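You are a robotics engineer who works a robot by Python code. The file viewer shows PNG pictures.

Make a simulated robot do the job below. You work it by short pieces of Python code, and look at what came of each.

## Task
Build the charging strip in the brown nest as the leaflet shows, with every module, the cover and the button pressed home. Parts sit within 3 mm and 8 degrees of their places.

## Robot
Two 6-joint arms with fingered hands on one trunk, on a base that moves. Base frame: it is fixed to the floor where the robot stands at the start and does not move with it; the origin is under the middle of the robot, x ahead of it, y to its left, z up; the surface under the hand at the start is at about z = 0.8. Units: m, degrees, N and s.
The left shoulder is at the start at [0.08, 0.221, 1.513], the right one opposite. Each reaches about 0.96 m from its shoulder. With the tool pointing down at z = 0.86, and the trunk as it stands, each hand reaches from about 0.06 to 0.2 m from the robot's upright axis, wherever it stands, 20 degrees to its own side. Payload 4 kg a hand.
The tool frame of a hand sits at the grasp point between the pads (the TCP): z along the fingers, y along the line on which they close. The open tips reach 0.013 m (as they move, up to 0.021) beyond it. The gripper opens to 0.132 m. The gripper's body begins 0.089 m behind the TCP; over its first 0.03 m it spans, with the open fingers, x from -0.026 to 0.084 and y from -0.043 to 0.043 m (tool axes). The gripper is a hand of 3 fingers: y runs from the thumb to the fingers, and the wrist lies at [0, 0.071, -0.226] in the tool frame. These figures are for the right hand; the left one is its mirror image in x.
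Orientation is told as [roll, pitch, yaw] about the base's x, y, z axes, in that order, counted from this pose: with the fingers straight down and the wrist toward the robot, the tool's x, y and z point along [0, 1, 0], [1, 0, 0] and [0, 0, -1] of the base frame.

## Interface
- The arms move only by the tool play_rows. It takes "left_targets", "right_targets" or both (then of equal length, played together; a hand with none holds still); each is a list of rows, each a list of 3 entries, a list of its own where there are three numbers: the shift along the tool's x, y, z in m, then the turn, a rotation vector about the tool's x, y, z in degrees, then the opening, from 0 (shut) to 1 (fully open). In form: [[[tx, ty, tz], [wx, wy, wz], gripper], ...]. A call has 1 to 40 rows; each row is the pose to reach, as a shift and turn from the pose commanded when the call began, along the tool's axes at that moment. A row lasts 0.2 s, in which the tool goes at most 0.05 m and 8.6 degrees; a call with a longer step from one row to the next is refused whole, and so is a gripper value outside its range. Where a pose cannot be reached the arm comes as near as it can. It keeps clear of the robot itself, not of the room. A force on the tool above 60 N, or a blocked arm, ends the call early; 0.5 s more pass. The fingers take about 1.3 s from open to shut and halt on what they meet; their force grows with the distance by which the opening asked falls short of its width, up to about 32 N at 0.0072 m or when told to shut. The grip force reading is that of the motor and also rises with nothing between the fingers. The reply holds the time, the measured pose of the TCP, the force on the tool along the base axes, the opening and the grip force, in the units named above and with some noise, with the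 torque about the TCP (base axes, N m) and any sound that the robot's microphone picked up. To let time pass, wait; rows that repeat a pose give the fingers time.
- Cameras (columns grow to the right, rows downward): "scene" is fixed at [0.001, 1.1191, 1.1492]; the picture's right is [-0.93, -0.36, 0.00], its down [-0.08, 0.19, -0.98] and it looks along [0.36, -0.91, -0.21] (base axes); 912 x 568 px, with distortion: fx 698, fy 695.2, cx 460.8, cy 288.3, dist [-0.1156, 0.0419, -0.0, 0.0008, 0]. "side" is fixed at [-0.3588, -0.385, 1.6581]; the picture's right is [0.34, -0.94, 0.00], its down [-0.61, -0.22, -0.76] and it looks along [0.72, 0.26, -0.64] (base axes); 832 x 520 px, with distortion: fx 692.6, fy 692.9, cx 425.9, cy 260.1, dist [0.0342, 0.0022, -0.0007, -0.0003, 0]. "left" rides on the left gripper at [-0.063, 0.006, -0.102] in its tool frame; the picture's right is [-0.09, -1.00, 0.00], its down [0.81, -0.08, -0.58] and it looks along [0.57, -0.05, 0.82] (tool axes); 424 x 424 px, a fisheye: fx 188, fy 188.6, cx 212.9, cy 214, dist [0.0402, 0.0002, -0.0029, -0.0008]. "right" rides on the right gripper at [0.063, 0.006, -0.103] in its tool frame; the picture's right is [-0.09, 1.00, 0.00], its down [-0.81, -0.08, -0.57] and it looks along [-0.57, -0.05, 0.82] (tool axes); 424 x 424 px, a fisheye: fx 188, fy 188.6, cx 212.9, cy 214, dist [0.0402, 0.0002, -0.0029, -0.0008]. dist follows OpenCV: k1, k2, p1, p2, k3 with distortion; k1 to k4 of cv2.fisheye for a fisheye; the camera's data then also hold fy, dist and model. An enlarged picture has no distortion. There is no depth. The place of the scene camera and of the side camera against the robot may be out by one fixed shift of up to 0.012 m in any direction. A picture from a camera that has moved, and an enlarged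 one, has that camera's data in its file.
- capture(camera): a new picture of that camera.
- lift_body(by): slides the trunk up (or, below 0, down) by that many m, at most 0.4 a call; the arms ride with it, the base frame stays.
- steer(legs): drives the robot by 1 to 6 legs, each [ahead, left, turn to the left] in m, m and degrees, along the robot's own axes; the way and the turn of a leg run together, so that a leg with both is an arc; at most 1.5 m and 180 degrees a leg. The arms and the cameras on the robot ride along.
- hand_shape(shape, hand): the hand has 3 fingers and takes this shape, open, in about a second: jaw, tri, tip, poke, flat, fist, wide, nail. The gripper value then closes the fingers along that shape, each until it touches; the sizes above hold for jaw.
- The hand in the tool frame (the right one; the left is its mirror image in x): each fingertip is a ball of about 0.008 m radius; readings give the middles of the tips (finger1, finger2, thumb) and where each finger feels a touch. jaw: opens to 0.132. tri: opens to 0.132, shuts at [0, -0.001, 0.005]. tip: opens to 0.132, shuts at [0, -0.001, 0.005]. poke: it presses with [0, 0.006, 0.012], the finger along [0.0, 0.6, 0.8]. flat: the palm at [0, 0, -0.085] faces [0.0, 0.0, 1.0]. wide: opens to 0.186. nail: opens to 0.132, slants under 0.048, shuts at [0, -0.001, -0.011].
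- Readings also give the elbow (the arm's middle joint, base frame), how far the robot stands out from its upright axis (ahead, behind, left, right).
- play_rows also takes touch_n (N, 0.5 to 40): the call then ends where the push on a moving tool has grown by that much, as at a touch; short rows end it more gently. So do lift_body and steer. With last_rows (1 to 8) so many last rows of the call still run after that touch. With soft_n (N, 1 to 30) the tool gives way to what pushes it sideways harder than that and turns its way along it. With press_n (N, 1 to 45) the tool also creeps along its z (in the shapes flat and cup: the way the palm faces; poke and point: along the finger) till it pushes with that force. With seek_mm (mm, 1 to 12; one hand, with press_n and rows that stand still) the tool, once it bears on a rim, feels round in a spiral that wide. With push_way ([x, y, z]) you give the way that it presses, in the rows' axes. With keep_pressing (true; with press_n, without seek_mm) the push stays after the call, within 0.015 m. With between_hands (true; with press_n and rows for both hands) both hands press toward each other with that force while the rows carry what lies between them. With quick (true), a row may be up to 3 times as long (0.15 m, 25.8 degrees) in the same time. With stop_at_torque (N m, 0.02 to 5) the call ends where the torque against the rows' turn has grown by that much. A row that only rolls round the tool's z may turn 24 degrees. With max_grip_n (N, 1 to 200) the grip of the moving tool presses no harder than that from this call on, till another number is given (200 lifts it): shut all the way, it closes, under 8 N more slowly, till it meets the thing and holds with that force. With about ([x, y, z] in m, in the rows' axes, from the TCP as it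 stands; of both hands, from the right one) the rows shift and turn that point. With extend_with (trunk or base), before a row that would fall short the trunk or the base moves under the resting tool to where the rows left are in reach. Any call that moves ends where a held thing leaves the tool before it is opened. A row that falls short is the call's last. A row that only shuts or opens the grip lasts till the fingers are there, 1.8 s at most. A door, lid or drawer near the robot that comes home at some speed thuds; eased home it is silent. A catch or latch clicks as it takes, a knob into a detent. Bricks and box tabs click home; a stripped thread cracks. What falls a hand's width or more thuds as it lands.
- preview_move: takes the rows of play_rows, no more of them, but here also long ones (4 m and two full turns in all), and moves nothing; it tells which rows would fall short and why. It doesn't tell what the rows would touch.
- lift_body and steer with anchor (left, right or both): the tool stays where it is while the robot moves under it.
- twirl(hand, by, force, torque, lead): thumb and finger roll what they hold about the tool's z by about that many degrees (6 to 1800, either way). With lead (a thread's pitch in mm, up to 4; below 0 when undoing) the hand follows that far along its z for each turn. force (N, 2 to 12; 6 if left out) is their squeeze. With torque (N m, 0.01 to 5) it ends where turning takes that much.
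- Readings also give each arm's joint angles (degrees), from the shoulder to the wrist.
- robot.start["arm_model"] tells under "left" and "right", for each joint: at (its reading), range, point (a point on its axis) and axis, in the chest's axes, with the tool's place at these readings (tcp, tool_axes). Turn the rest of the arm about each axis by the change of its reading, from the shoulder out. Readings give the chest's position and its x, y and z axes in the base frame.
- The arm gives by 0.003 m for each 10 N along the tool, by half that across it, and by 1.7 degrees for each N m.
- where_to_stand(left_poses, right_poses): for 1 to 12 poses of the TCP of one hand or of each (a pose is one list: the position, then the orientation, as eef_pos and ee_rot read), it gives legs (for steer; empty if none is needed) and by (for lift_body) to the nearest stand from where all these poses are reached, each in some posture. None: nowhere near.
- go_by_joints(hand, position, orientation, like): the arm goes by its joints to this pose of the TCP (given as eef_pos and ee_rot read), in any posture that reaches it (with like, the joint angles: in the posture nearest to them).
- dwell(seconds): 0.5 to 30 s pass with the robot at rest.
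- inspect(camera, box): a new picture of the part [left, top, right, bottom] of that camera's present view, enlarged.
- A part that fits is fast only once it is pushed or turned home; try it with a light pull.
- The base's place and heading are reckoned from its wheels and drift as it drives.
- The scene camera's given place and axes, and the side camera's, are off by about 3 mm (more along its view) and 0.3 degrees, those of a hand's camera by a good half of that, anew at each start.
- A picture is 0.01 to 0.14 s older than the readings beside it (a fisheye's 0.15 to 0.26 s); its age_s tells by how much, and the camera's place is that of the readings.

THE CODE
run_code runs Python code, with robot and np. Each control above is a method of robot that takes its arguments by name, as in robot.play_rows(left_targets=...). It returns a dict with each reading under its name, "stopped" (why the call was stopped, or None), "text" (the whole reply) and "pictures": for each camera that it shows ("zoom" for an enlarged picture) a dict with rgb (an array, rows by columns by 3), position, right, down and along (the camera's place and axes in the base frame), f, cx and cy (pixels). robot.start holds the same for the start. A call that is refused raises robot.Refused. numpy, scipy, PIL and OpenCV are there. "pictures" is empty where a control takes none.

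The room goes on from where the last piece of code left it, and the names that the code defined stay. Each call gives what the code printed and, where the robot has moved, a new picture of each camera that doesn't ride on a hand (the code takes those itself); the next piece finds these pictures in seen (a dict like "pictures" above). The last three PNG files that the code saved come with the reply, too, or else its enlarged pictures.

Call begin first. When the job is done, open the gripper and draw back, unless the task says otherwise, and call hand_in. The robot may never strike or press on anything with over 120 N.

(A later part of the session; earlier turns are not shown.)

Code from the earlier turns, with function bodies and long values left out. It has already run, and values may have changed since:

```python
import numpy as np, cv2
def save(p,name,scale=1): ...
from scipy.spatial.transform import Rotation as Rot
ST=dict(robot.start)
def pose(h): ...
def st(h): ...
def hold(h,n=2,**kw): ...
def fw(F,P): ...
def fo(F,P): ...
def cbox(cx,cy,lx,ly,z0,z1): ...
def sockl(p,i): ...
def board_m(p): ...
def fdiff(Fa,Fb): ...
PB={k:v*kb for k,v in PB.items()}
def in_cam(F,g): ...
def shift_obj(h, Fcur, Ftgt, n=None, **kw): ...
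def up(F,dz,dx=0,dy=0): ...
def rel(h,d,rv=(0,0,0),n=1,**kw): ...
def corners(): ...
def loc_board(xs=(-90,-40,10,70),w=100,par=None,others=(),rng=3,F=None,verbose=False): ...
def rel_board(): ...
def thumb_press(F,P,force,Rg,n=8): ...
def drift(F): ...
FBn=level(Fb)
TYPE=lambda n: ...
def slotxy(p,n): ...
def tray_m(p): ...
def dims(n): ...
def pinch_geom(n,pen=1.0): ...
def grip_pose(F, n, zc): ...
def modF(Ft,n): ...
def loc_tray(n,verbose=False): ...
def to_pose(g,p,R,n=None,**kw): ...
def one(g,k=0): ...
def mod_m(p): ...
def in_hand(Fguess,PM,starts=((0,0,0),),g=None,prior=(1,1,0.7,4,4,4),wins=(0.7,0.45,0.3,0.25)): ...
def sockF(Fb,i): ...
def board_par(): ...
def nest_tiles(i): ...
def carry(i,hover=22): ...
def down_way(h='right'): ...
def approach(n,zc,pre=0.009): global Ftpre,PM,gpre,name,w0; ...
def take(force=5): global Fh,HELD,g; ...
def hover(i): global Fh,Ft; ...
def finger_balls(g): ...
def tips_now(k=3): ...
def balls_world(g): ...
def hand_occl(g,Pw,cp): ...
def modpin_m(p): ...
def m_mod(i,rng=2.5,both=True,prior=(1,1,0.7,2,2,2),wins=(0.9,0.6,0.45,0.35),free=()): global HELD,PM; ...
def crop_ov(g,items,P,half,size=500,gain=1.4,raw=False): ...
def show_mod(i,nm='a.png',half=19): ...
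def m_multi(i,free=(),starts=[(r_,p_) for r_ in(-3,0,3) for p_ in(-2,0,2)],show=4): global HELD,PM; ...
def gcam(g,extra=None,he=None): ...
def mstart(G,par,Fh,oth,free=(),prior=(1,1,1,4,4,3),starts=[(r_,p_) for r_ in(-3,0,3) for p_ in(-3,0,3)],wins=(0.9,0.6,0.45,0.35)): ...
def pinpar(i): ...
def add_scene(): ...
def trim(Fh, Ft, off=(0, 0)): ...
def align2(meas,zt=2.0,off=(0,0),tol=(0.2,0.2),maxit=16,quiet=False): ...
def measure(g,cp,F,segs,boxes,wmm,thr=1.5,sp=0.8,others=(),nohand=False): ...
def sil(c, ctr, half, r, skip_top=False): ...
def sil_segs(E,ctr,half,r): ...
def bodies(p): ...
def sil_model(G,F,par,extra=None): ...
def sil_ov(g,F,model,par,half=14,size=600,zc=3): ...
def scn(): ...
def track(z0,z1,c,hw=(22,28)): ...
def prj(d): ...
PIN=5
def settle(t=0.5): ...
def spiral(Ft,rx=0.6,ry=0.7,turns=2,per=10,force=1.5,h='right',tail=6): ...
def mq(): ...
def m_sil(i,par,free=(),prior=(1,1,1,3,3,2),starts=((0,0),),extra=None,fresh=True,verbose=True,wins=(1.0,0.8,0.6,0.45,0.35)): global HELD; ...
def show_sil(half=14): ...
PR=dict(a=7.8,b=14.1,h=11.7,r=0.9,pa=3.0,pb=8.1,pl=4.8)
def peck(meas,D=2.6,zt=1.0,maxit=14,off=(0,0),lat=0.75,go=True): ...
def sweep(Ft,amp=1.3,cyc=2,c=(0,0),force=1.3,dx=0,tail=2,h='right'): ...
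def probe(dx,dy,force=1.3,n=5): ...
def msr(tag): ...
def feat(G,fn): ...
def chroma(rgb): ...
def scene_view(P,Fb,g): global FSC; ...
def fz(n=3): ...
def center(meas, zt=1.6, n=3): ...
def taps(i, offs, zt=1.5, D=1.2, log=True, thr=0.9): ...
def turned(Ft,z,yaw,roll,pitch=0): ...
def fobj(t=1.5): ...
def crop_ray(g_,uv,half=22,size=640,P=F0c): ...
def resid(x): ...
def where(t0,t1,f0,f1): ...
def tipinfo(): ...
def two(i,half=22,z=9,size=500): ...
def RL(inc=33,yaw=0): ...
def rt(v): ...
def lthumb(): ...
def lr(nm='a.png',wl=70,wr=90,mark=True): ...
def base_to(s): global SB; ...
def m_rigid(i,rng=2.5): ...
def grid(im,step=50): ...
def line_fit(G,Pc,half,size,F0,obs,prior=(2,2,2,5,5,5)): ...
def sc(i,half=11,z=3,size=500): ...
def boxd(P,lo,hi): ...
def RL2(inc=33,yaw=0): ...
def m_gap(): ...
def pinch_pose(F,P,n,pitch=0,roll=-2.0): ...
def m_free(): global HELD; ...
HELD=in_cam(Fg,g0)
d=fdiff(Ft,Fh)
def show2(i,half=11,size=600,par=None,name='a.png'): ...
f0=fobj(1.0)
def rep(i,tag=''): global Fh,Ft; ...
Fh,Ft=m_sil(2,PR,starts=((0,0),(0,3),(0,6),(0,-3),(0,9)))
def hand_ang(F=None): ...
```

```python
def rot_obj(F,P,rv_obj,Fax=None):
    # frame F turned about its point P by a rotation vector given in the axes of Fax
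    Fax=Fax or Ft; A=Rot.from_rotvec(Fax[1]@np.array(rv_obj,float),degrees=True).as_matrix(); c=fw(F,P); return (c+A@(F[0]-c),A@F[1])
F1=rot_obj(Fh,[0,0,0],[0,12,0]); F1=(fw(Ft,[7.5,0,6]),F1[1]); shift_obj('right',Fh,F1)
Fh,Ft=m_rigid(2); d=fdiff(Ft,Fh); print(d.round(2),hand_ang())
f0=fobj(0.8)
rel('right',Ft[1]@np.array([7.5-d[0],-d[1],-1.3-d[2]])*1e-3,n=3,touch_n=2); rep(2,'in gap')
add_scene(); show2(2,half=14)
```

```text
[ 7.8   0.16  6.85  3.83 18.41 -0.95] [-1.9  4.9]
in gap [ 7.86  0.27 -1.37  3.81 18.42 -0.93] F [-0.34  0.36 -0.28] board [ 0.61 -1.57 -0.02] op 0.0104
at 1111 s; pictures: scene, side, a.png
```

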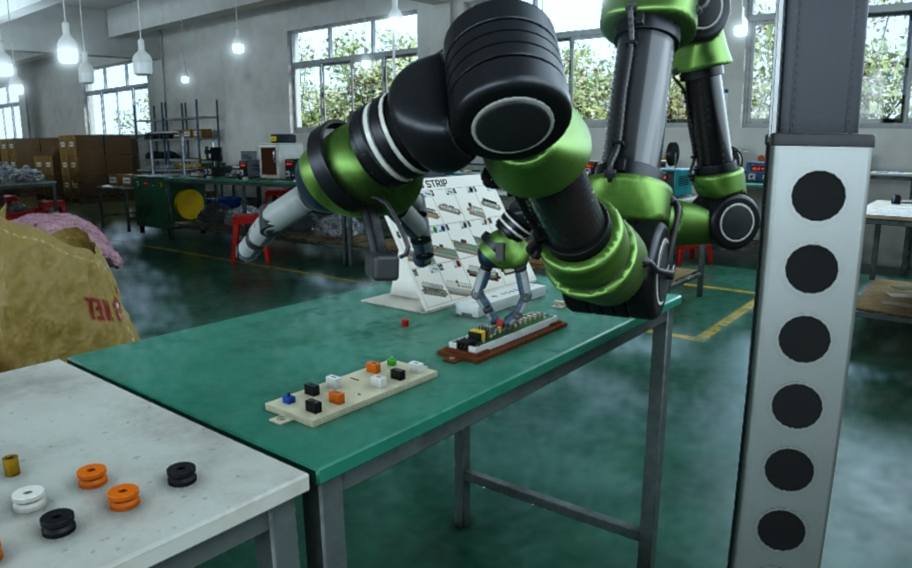

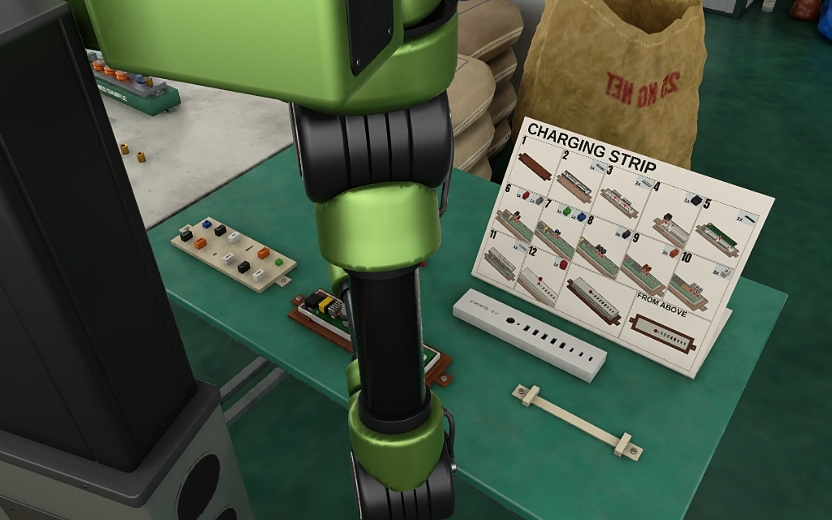

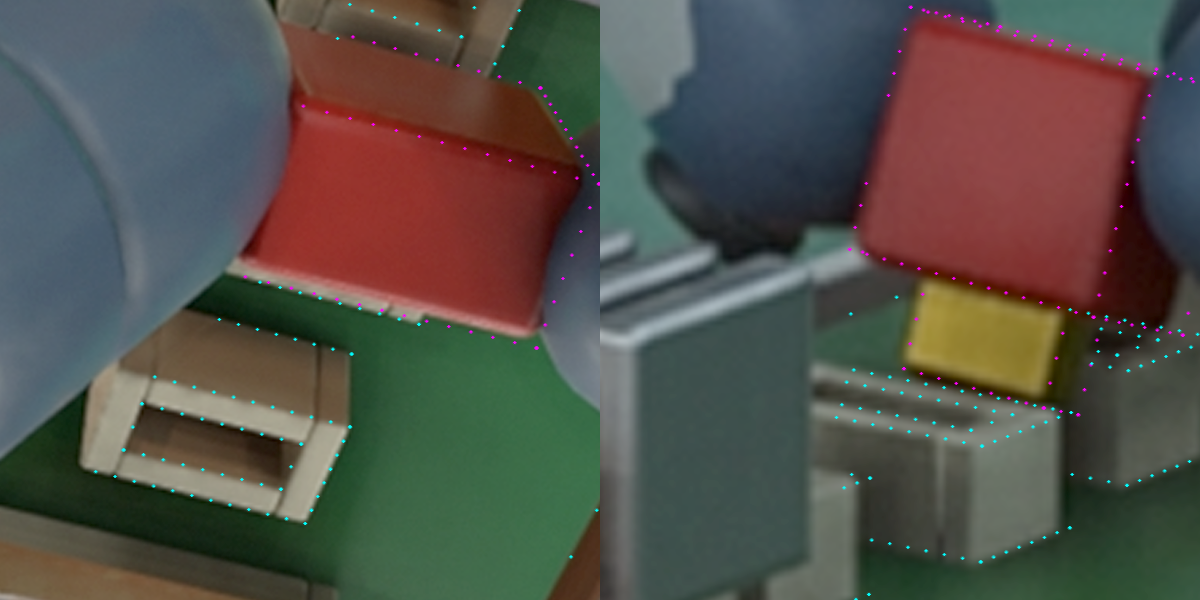

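```python
rel('right',Ft[1]@np.array([-3,0,-0.5])*1e-3,n=2,touch_n=3); print(fobj(0.8)-f0)
rel('right',Ft[1]@np.array([-3,0,0.3])*1e-3,n=3,touch_n=3); print(fobj(0.8)-f0)
rel('right',Ft[1]@np.array([-3.2,0,0.2])*1e-3,n=3,touch_n=3); rep(2,'dragged')
add_scene(); show2(2,half=14)
```

```text
[-0.4   0.19 -0.18]
[ 0.44  0.42 -0.15]
dragged [-1.03  0.47 -2.23  3.78 18.42 -0.95] F [ 0.19 -0.04 -0.03] board [ 0.87 -0.96  0.25] op 0.0104
at 1117 s; pictures: scene, side, a.png
```

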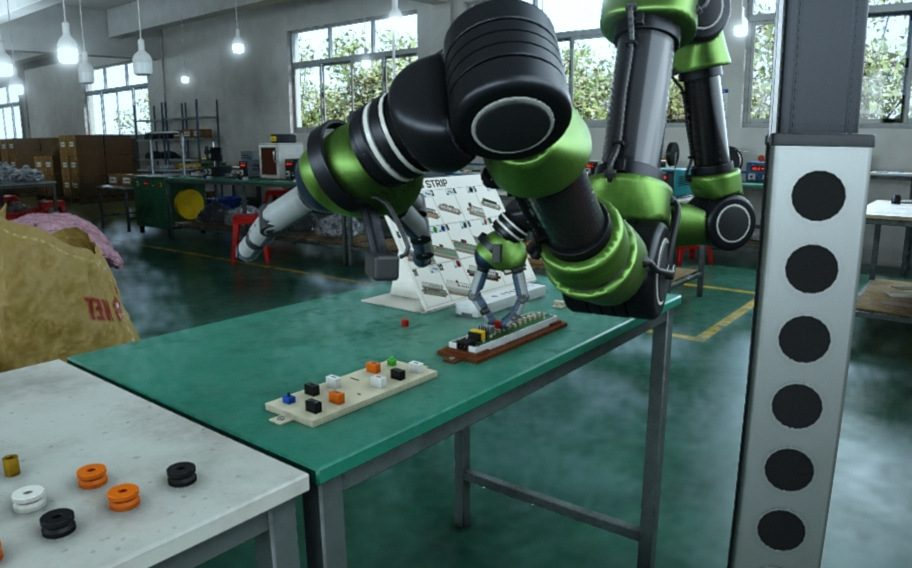

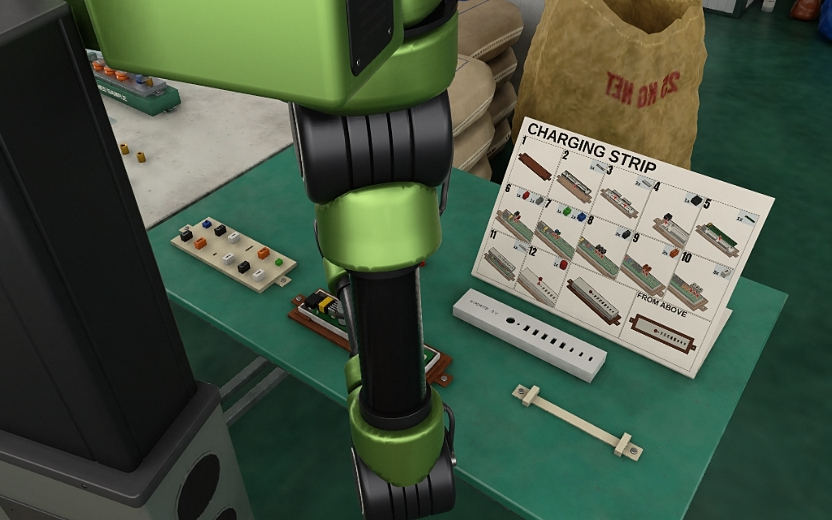

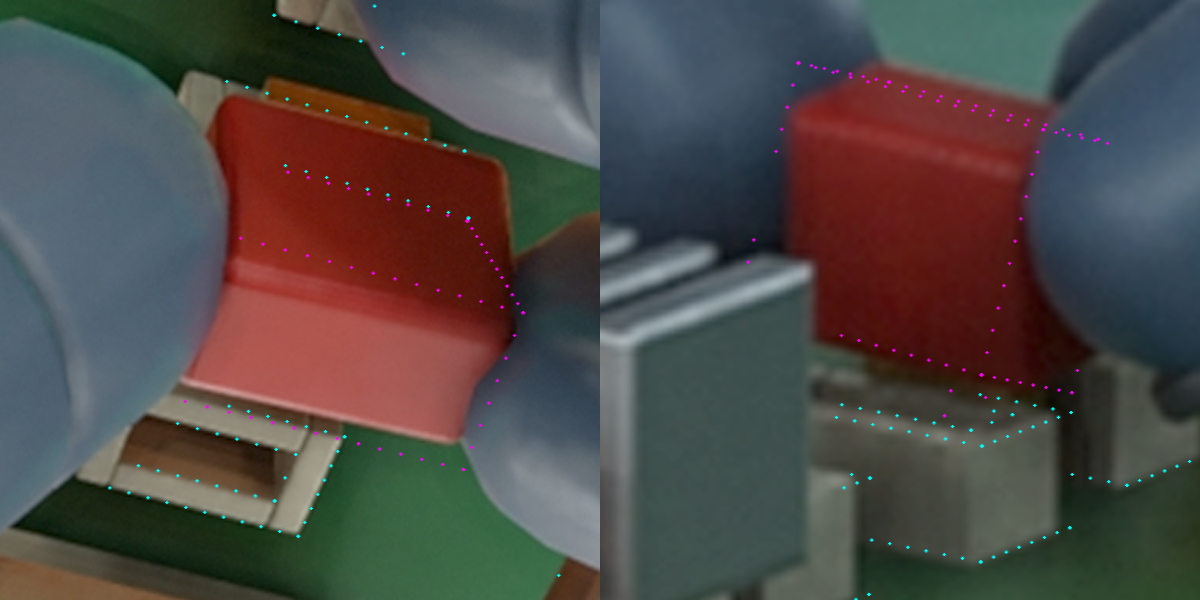

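```python
rel('right',Ft[1]@np.array([1.5,0,3])*1e-3); rel('right',Ft[1]@np.array([4,0,12])*1e-3,n=2)
Fh,Ft=m_sil(2,PR,starts=[(0,-x) for x in (22,25,28,31,34,37)],wins=(1.4,1.0,0.8,0.6,0.45,0.35))
show_sil(); print(hand_ang(),'cam in module frame',fo(m_mod.Fh,gcam(m_mod.g)[0]).round(1))
```

```text
127 297 0.64 [ 8.84  0.18 11.99  4.42 -1.59 -0.37] [0.1  0.09 0.07 0.71 0.9  0.8 ] {}
    120 295 0.62 [ 8.75  0.14 11.99  4.15 -0.99 -0.33] [0.09 0.09 0.07 0.76 0.88 0.83] {}
    118 275 0.65 [10.19  0.19 11.97  3.26 -6.59 -3.76] [0.07 0.12 0.06 0.9  0.57 0.98] {}
    103 280 0.58 [10.32  0.34 12.06  4.64 -8.37 -1.89] [0.07 0.11 0.06 0.85 0.63 1.08] {}
[-1.9  4.8] cam in module frame [ 76.1  33.6 102. ]
at 1119 s; pictures: scene, side, a.png
```

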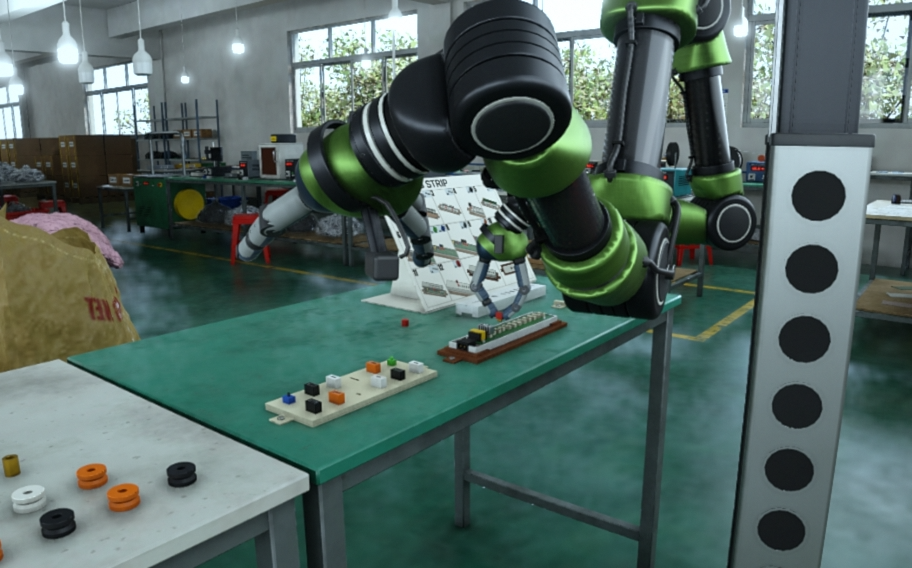

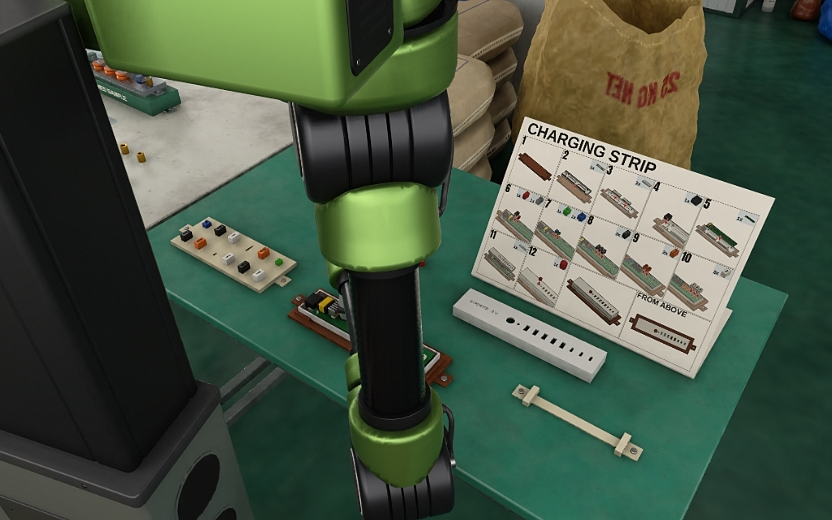

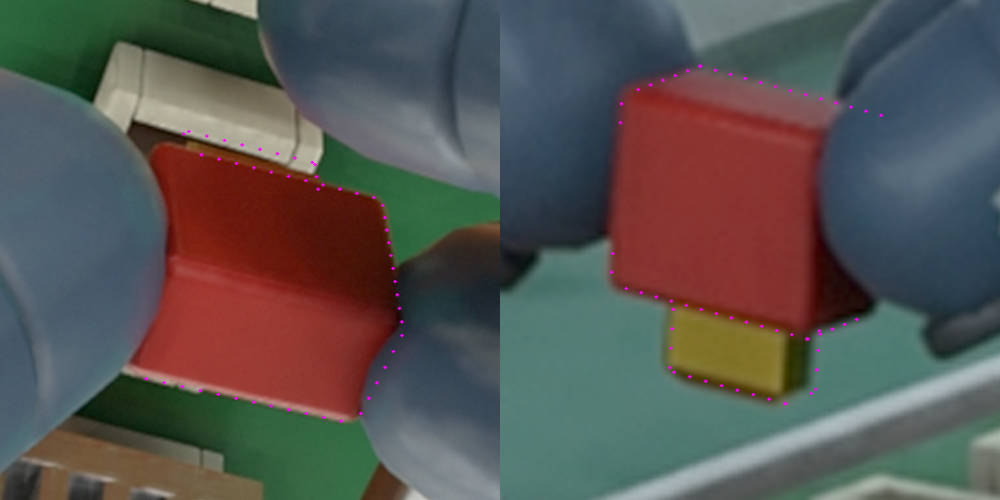

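```python
Fh,Ft=m_sil(2,PR,starts=[(0,x) for x in (0,2,4,6)]+[(-2,3),(2,3)],fresh=False)
Fh,Ft=m_sil(2,PR,starts=[(0,x) for x in (0,2)],fresh=False,free=('a','b','h','pa','pb','pl'))
raw=[crop_ov(g,[],fw(m_mod.Fh,[0,0,1]),10,600,raw=True) for g in m_mod.G]
save(np.vstack([np.hstack(raw),np.hstack([sil_ov(g,m_mod.Fh,m_sil.model,m_sil.par,10,600,1) for g in m_mod.G])]),'a.png')
```

```text
151 295 0.77 [ 8.42 -0.02 11.97  3.    0.73  0.67] [0.07 0.09 0.07 0.77 0.55 0.85] {}
    145 296 0.74 [ 8.4   0.05 11.96  3.4   0.83  0.14] [0.06 0.1  0.07 0.78 0.54 0.86] {}
    144 295 0.71 [ 8.4   0.17 11.96  3.97  0.83 -0.4 ] [0.06 0.11 0.07 0.8  0.54 0.87] {}
    144 296 0.74 [ 8.38  0.05 11.97  3.34  0.97  0.05] [0.06 0.1  0.07 0.79 0.53 0.87] {}
    226 292 0.86 [ 8.55  0.44 11.87  2.86  1.89 -0.37] [0.17 0.17 0.1  0.87 1.74 0.98] {'a': 8.78, 'b': 14.18, 'h': 11.69, 'pa': 1.99, 'pb': 8.8, 'pl': 5.09}
    213 287 0.86 [ 8.37  0.33 11.84  2.7   2.95 -0.25] [0.17 0.17 0.11 0.89 1.75 0.99] {'a': 8.81, 'b': 14.01, 'h': 11.78, 'pa': 2.46, 'pb': 8.5, 'pl': 4.94}
at 1119 s; pictures: a.png
```

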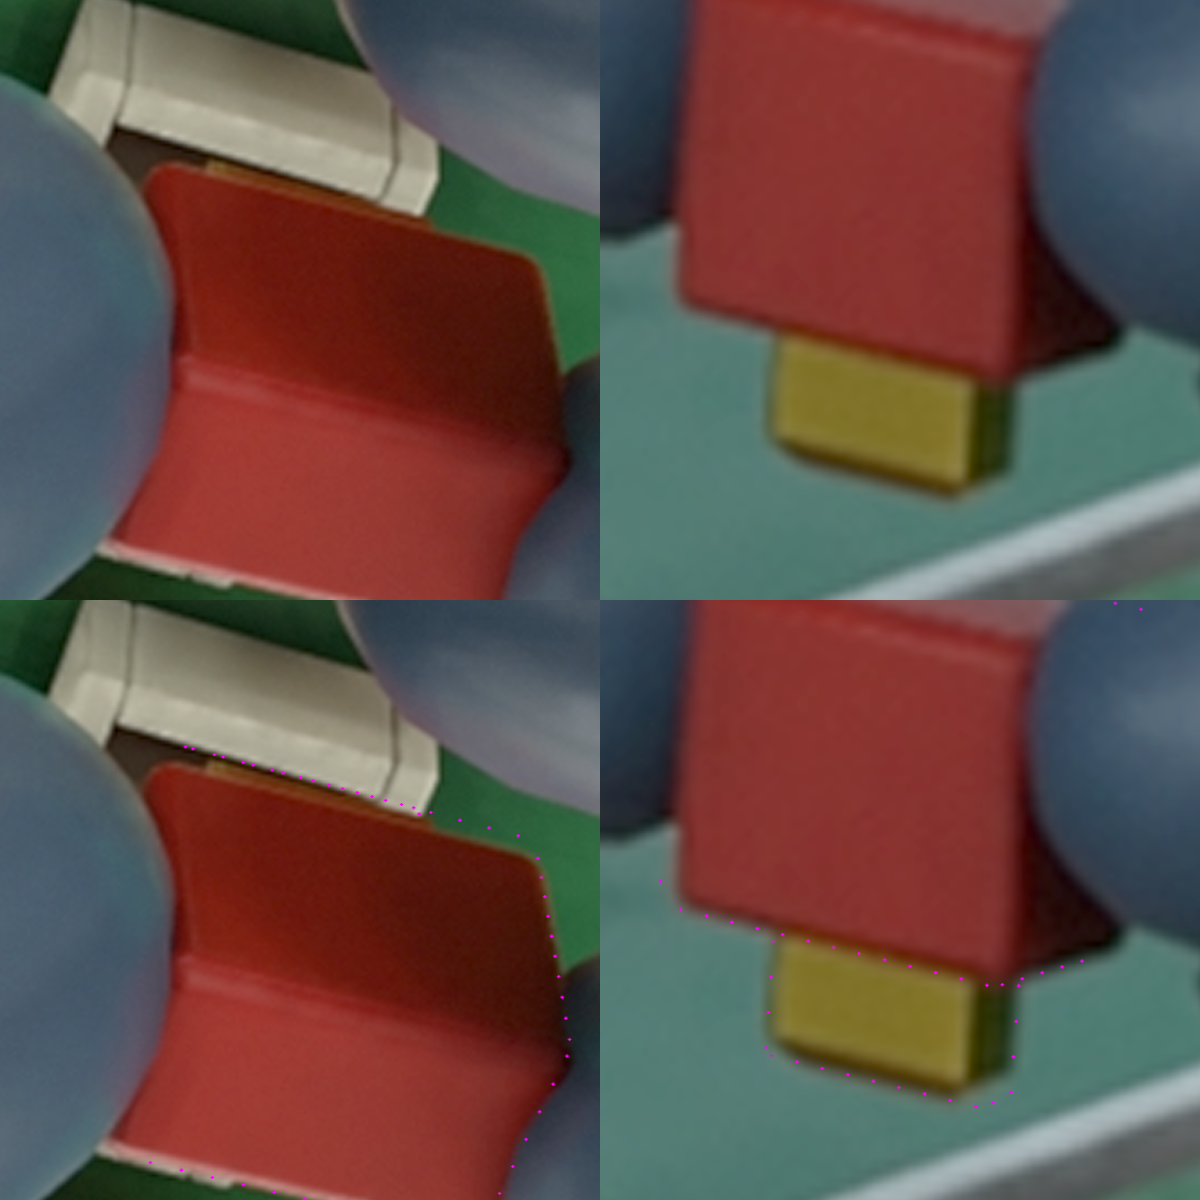

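```python
from scipy.spatial import ConvexHull
def pin_verts(p):
    a,b,l,c,cz=p['pa']/2,p['pb']/2,p['pl'],p['c'],p['cz']
    return np.array([[sx*x,sy*y,z] for x,y,z in((a,b,0.3),(a,b,-l+cz),(a-c,b-c,-l)) for sx,sy in((1,1),(-1,1),(-1,-1),(1,-1))],float)
def hull_pairs(V,c):
    d=V.mean(0)-c; d/=np.linalg.norm(d); e1=np.cross(d,[0,1,0.01]); e1/=np.linalg.norm(e1); e2=np.cross(d,e1); Q=V-c; uv=np.c_[Q@e1,Q@e2]/(Q@d)[:,None]
    hv=ConvexHull(uv).vertices; return [(i,j) for i,j in zip(hv,np.roll(hv,-1)) if not(i<4 and j<4)]
def sil_model(G,F,par,extra=None):
    cs=[fo(F,gcam(g)[0]) for g in G]; EB=[sil(c,*bodies(par)[0]) for c in cs]; EP=[hull_pairs(pin_verts(par),c) for c in cs]
    ne=len(extra(par)[0]) if extra else 0; n=ne
    for g,eb,ep in zip(G,EB,EP): m_=len(eb)+len(ep); g['sel']=list(range(ne))+list(range(n,n+m_)); n+=m_
    def model(p):
        S=list(extra(p)[0]) if extra else []; V=pin_verts(p)
        for eb,ep in zip(EB,EP): S+=sil_segs(eb,*bodies(p)[0])+[[V[i],V[j]] for i,j in ep]
        k=0.3*p['r']+0.08
        return S,[cbox(0,0,p['a']-2*k,p['b']-2*k,0.0+k,p['h']-k)]+(list(extra(p)[1]) if extra else [])
    return model
PR=dict(a=8,b=14,h=12,r=0.9,pa=3,pb=8,pl=5,c=0.9,cz=0.9)
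W5=(0.6,0.45,0.35,0.3)
Fh,Ft=m_sil(2,PR,starts=[(0,x) for x in (-3,-1.5,0)],fresh=False,wins=W5)
Fh,Ft=m_sil(2,PR,fresh=False,wins=W5[1:],free=('h','r','pl','cz'))
Fh,Ft=m_sil(2,PR,fresh=False,wins=W5[1:])
raw=[crop_ov(g,[],fw(m_mod.Fh,[0,0,1]),10,600,raw=True) for g in m_mod.G]
save(np.hstack([sil_ov(g,m_mod.Fh,m_sil.model,m_sil.par,12,700,3) for g in m_mod.G]),'a.png')
```

```text
158 277 0.73 [ 8.4  -0.06 11.74  1.75  2.59 -2.19] [0.06 0.09 0.05 0.72 0.47 0.9 ] {}
    157 278 0.73 [ 8.41 -0.06 11.74  1.76  2.52 -2.19] [0.06 0.09 0.05 0.72 0.47 0.91] {}
    156 278 0.73 [ 8.42 -0.06 11.74  1.77  2.46 -2.17] [0.06 0.09 0.05 0.71 0.47 0.91] {}
    211 300 0.87 [ 8.43  0.26 11.89  1.88  2.91 -2.44] [0.13 0.11 0.12 0.8  1.35 0.79] {'h': 11.62, 'r': 0.27, 'pl': 5.15, 'cz': 0.96}
    164 276 0.75 [ 8.38 -0.06 11.74  1.72  2.79 -3.03] [0.06 0.09 0.05 0.73 0.49 0.9 ] {}
at 1119 s; pictures: a.png
```

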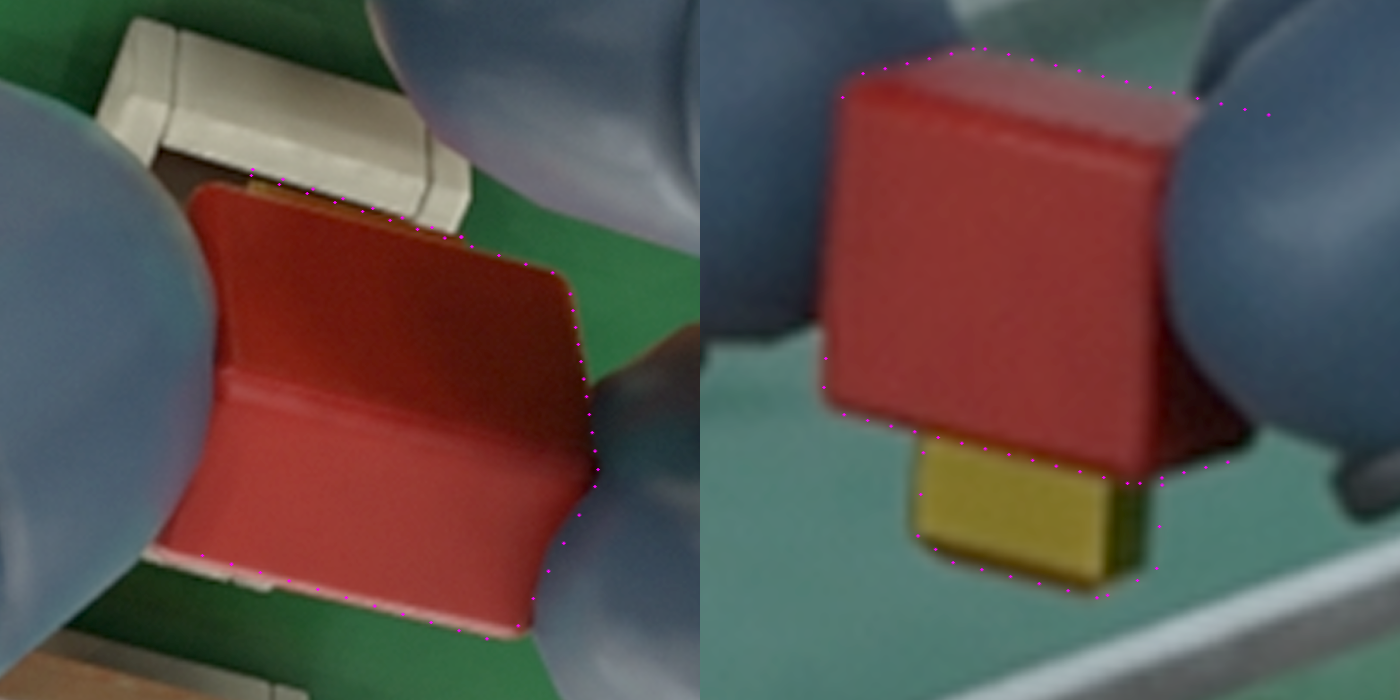

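```python
Fh,Ft=m_rigid(2); d=fdiff(Ft,Fh)
rel('right',Ft[1]@np.array([0.5-d[0],-d[1],4-d[2]])*1e-3,n=2)
Fh,Ft,ok=align2(lambda:m_rigid(2),zt=0.8,off=(0.5,0),tol=(0.25,0.5),maxit=8)
add_scene(); show2(2,half=9,size=500,name='b.png'); f0=fobj(0.8); d=fdiff(Ft,Fh)
rel('right',[0,0,-(d[2]+2.0)*1e-3],n=3); rep(2,'down')
add_scene(); show2(2,half=9,size=500)
```

```text
aligned 2 [ 0.45 -0.39  1.06  1.71  2.78 -3.06]
   [[0.91, 0.1, 4.38], [0.45, -0.39, 1.06]]
down [-0.03 -0.16 -2.19  1.66  2.77 -3.07] F [-0.34  0.12  0.1 ] board [ 1.33 -1.38 -0.67] op 0.0104
at 1127 s; pictures: scene, side, b.png, a.png
```

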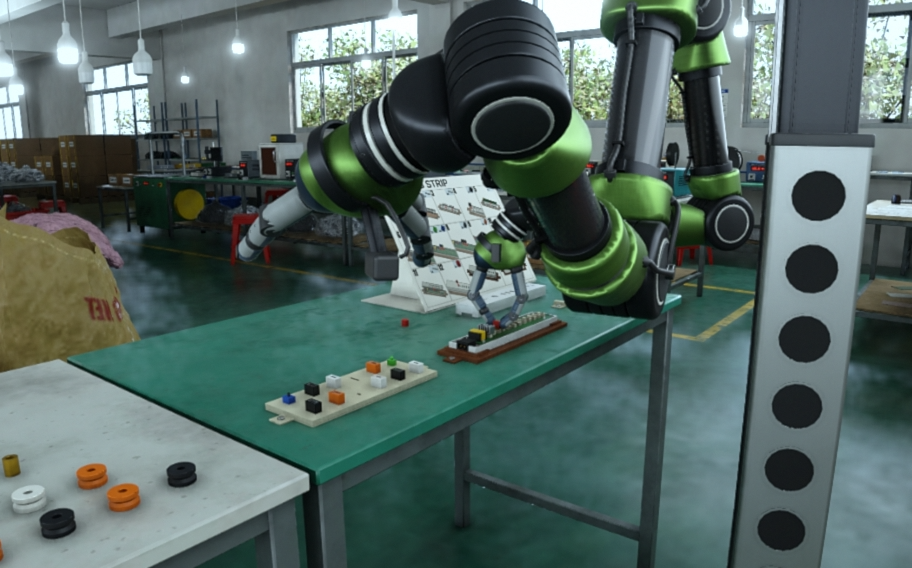

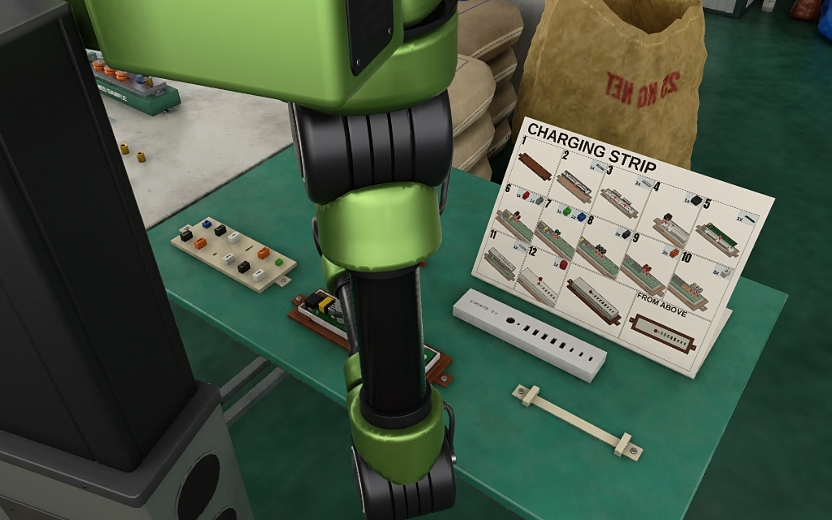

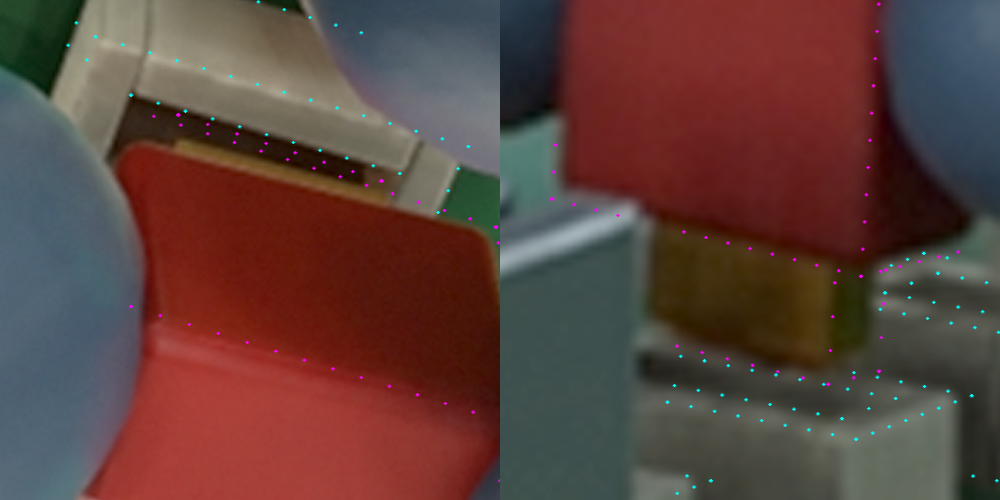

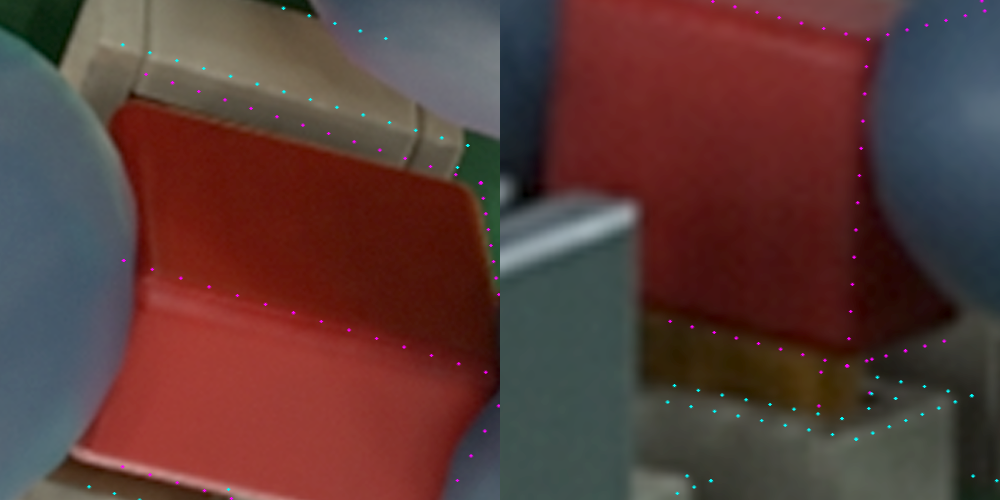

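```python
rel('right',[0,0,0.006],n=3); Fh,Ft=m_rigid(1); d=fdiff(Ft,Fh); print(d.round(2))
F1=rot_obj(Fh,[0,0,0],[-2,-1.0,1.8]); F1=(fw(Ft,[0.8,0,4]),F1[1]); shift_obj('right',Fh,F1,n=4,touch_n=3)
Fh,Ft,ok=align2(lambda:m_rigid(1),zt=0.8,off=(0.3,-0.3),tol=(0.25,0.25),maxit=10)
def showh(i,half=8,size=700,par=None,name='a.png',zc=1):
    par=par or PR; g=m_mod.G[0]; P=fw(sockF(m_mod.Fb,i),[0,0,zc])
    def pm(p): V=pin_verts(p); return [[V[k],V[4+(k+1)%4]] for k in range(4,8)]+[[V[k],V[k+4]] for k in range(8)],[]
    save(np.hstack([crop_ov(g,[],P,half,size,raw=True),crop_ov(g,[(m_mod.Fh,pm,par),(m_mod.Fb,board_m,board_par())],P,half,size)]),name)
showh(1); print(fobj(0.8)-f0)
```

```text
[15.31 -0.5   3.65  1.75  2.79 -3.03]
  aligned 4 [ 0.34 -0.5   1.29 -0.33  1.61 -1.17]
   [[0.56, -0.38, 4.08], [0.25, 0.25, 1.01], [0.74, -0.16, 0.74], [0.34, -0.5, 1.29]]
[ 0.28  0.14 -0.27]
at 1136 s; pictures: scene, side, a.png
```

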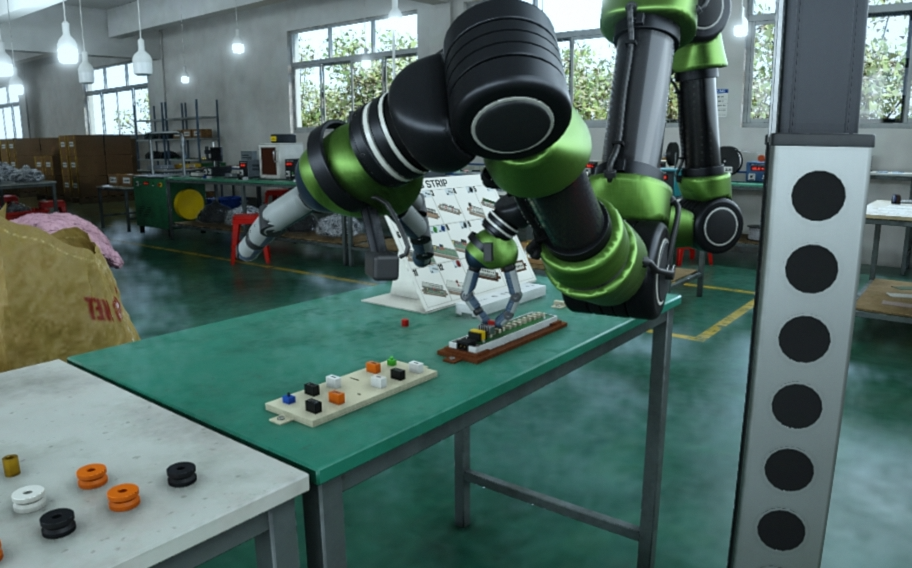

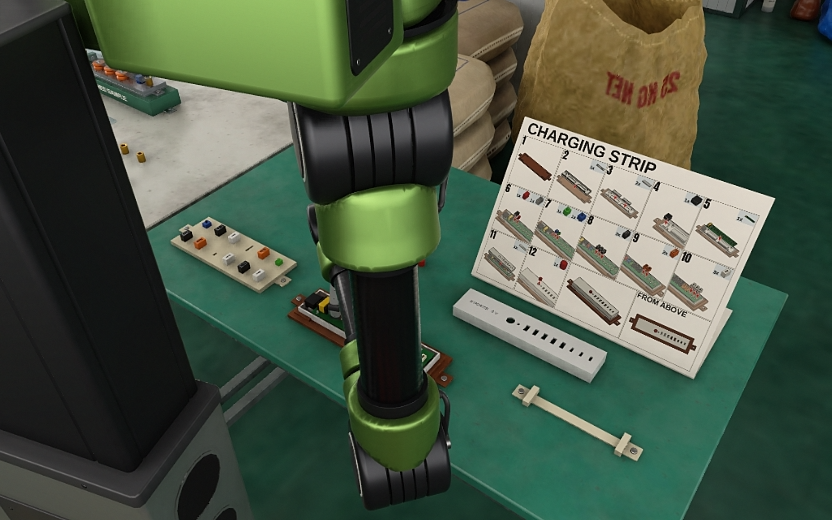

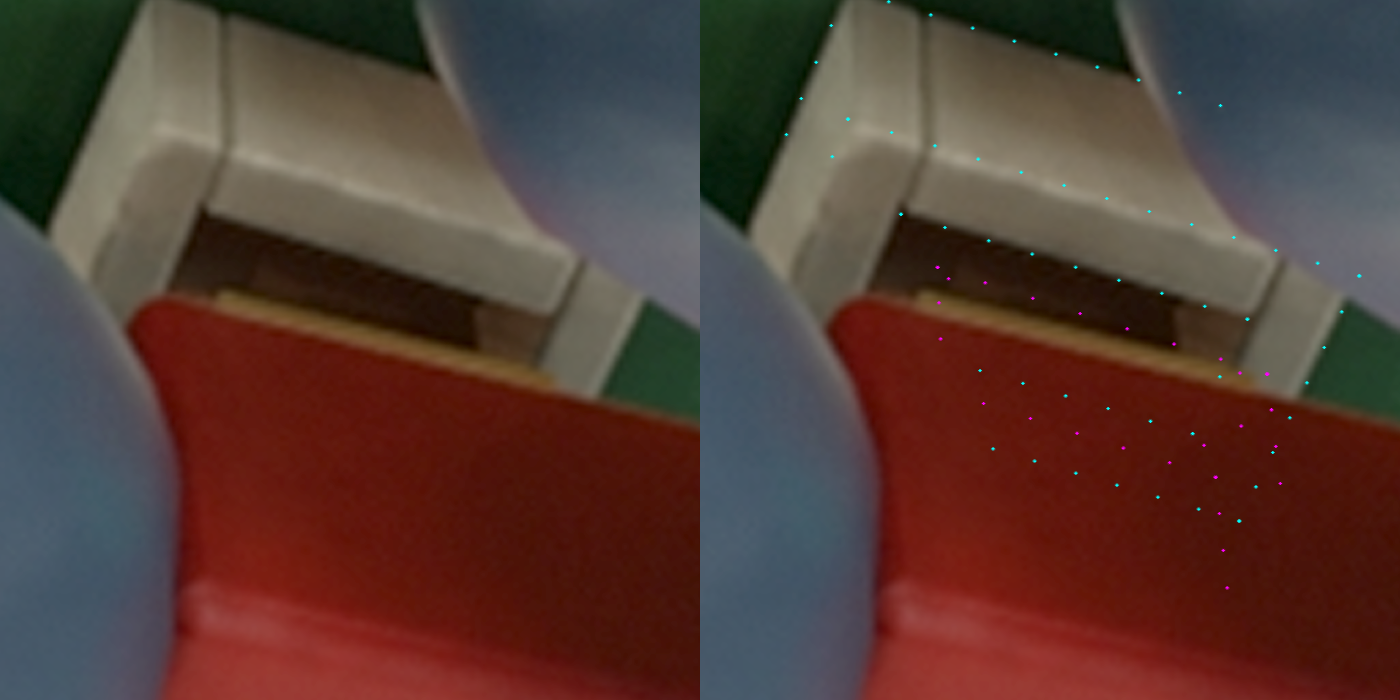

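```python
def fix_held(dx,dy,dz=0,rv=(0,0,0)):
    # correct the in-hand pose: shift of the pin tip and turn about it, in socket axes
    global HELD
    F=rot_obj(m_mod.Fh,[0,0,-PIN],rv); F=(F[0]+Ft[1]@np.array([dx,dy,dz])*1e-3,F[1]); m_mod.Fh=F; HELD=in_cam(F,m_mod.g); return up(F,-PIN)
Fh=fix_held(-0.49,0.21,0,(0.3,0,4.2)); print(fdiff(Ft,Fh).round(2))
F1=rot_obj(Fh,[0,0,0],[0,0,-3.0]); F1=(fw(Ft,[0.2,0,3]),F1[1]); shift_obj('right',Fh,F1,n=2)
Fh,Ft,ok=align2(lambda:m_rigid(1),zt=0.7,off=(0,0),tol=(0.2,0.2),maxit=12)
showh(1)
```

```text
[-0.15 -0.29  1.29 -0.09  1.6   3.04]
  aligned 5 [ 0.07  0.17  1.76 -0.1   1.51 -0.01]
   [[-0.17, -0.1, 2.28], [0.23, 0.13, 1.02], [-0.13, -0.23, 0.09], [-0.36, 0.33, 0.64], [0.07, 0.17, 1.76]]
at 1144 s; pictures: scene, side, a.png
```

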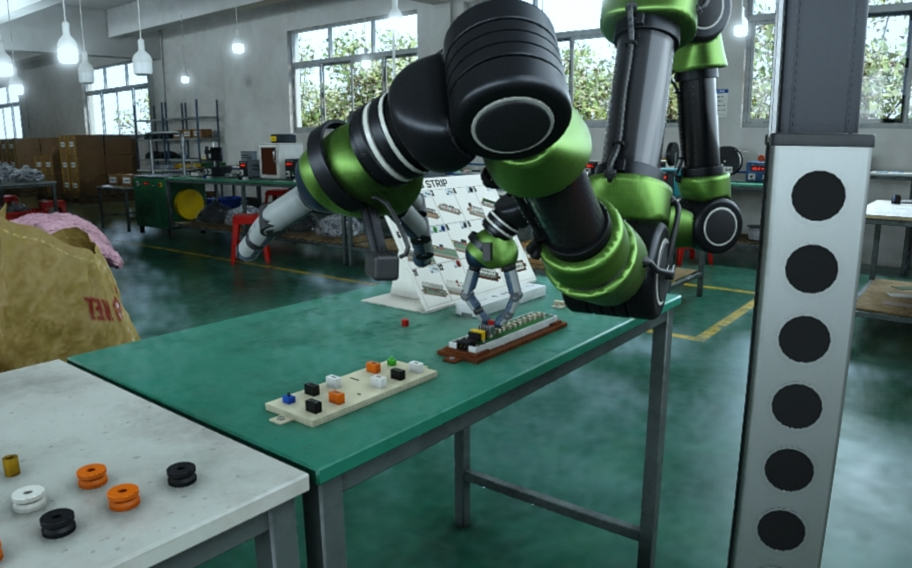

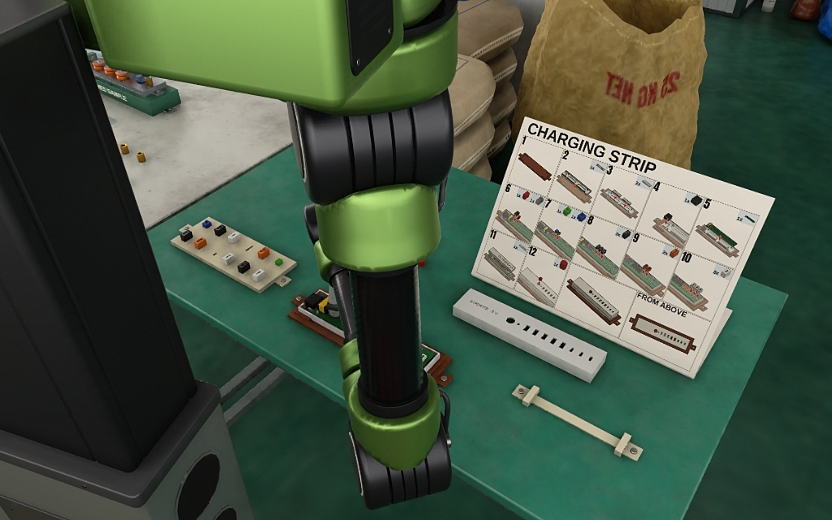

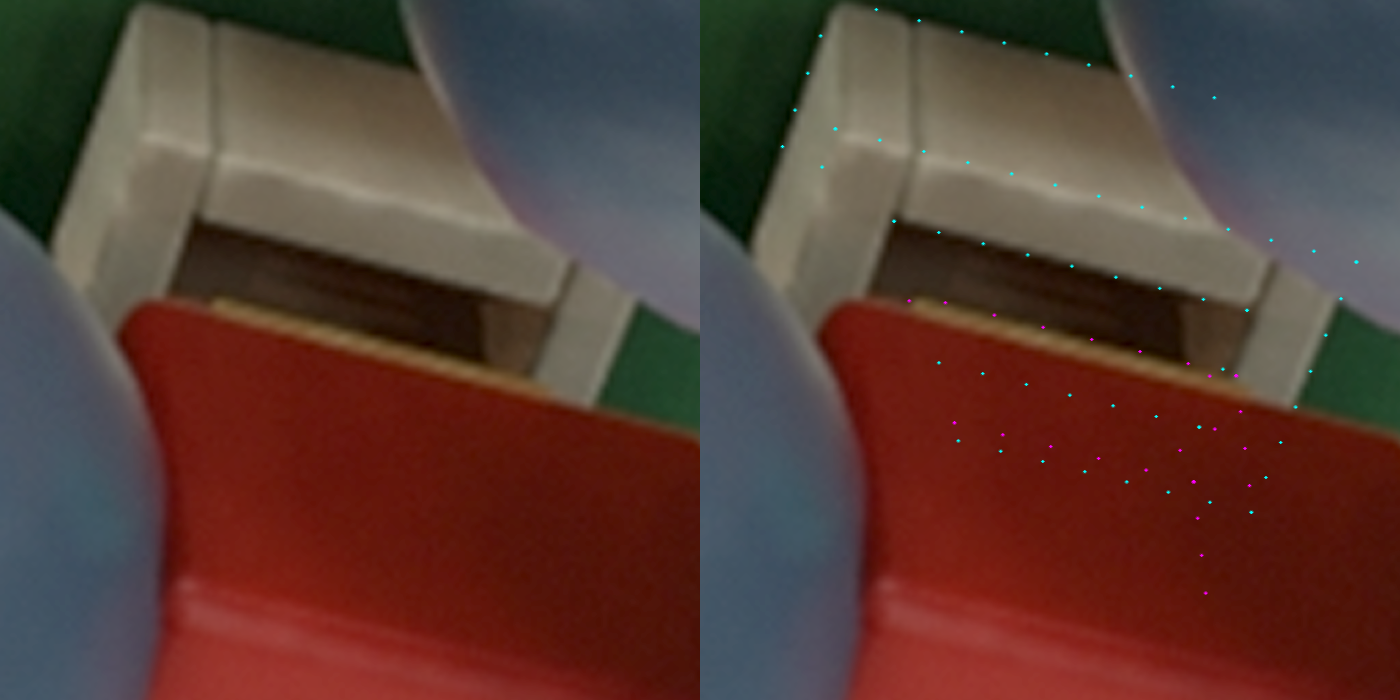

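```python
f0=fobj(0.8); d=fdiff(Ft,Fh)
rel('right',Ft[1]@np.array([0.1,-0.05,-(d[2]+2.0)])*1e-3,n=3); rep(1,'down'); showh(1)
```

```text
down [ 0.41 -0.46 -1.21 -0.11  1.51 -0.04] F [-0.05  0.82  2.22] board [ 0.21 -1.49 -0.52] op 0.0105
at 1147 s; pictures: scene, side, a.png
```

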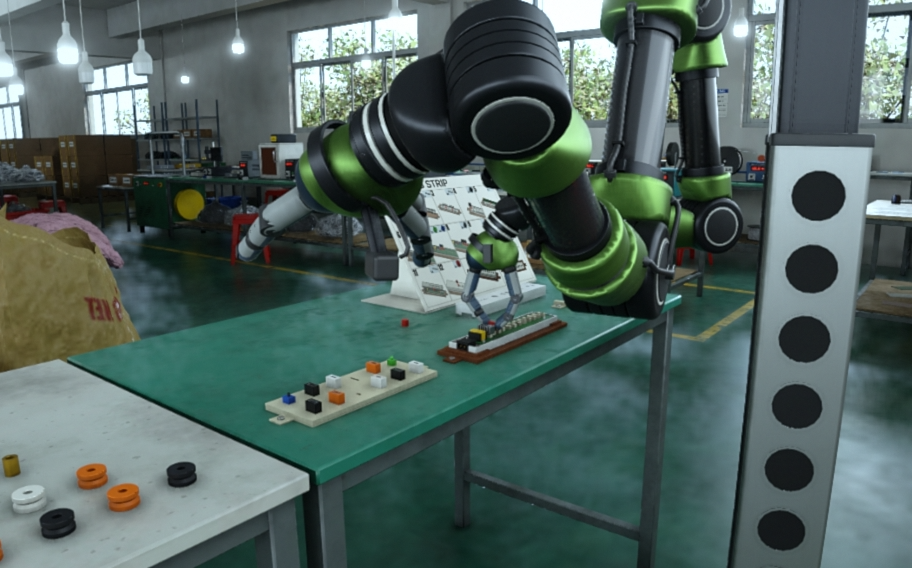

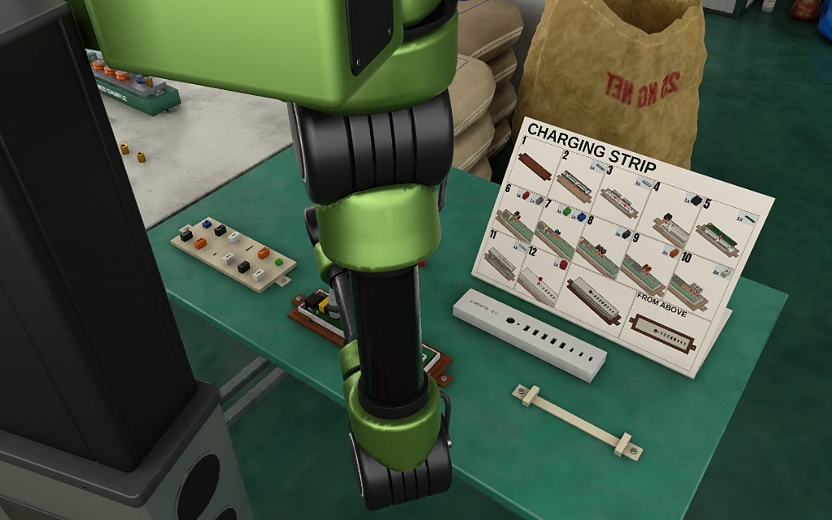

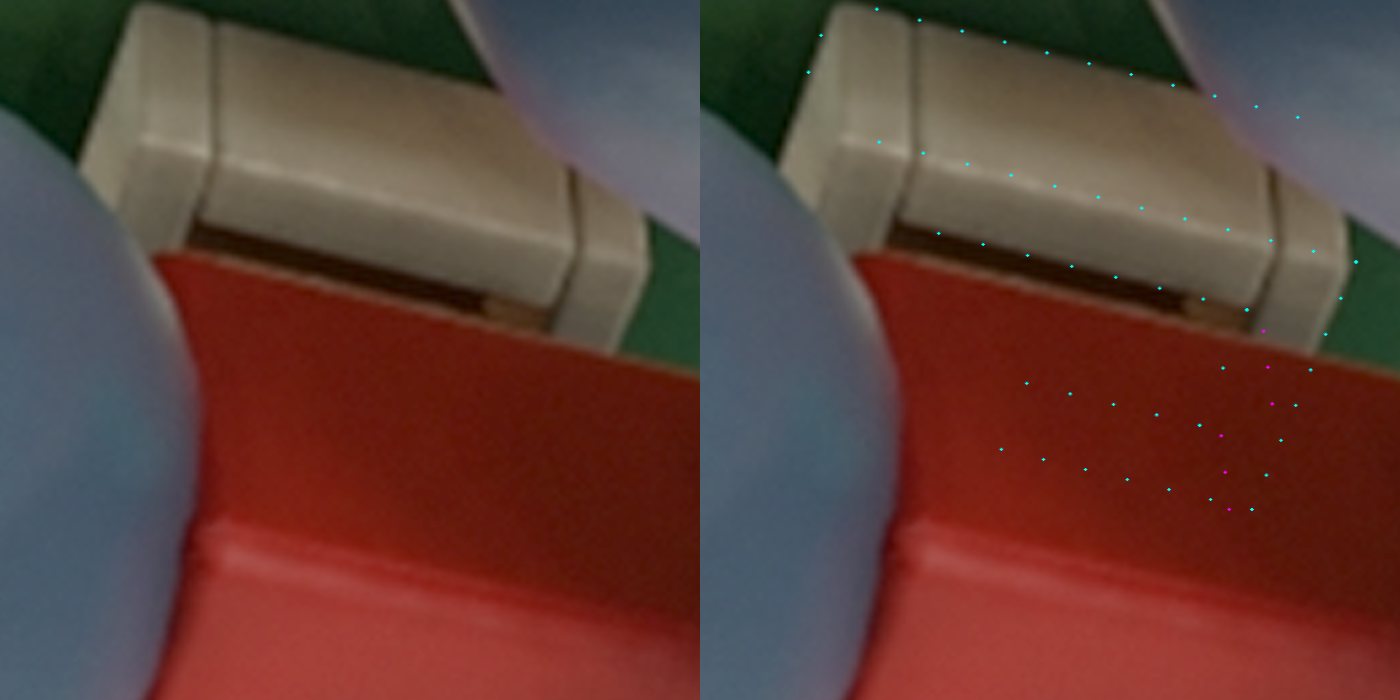

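```python
probe(-0.9,1.2,force=1.8); rep(1,'moved'); showh(1)
```

```text
moved [ 0.19  0.37 -1.1  -0.04  1.51 -0.01] F [ 0.08 -0.11  1.62] board [ 0.06 -1.36 -0.24] op 0.0105
at 1150 s; pictures: scene, side, a.png
```

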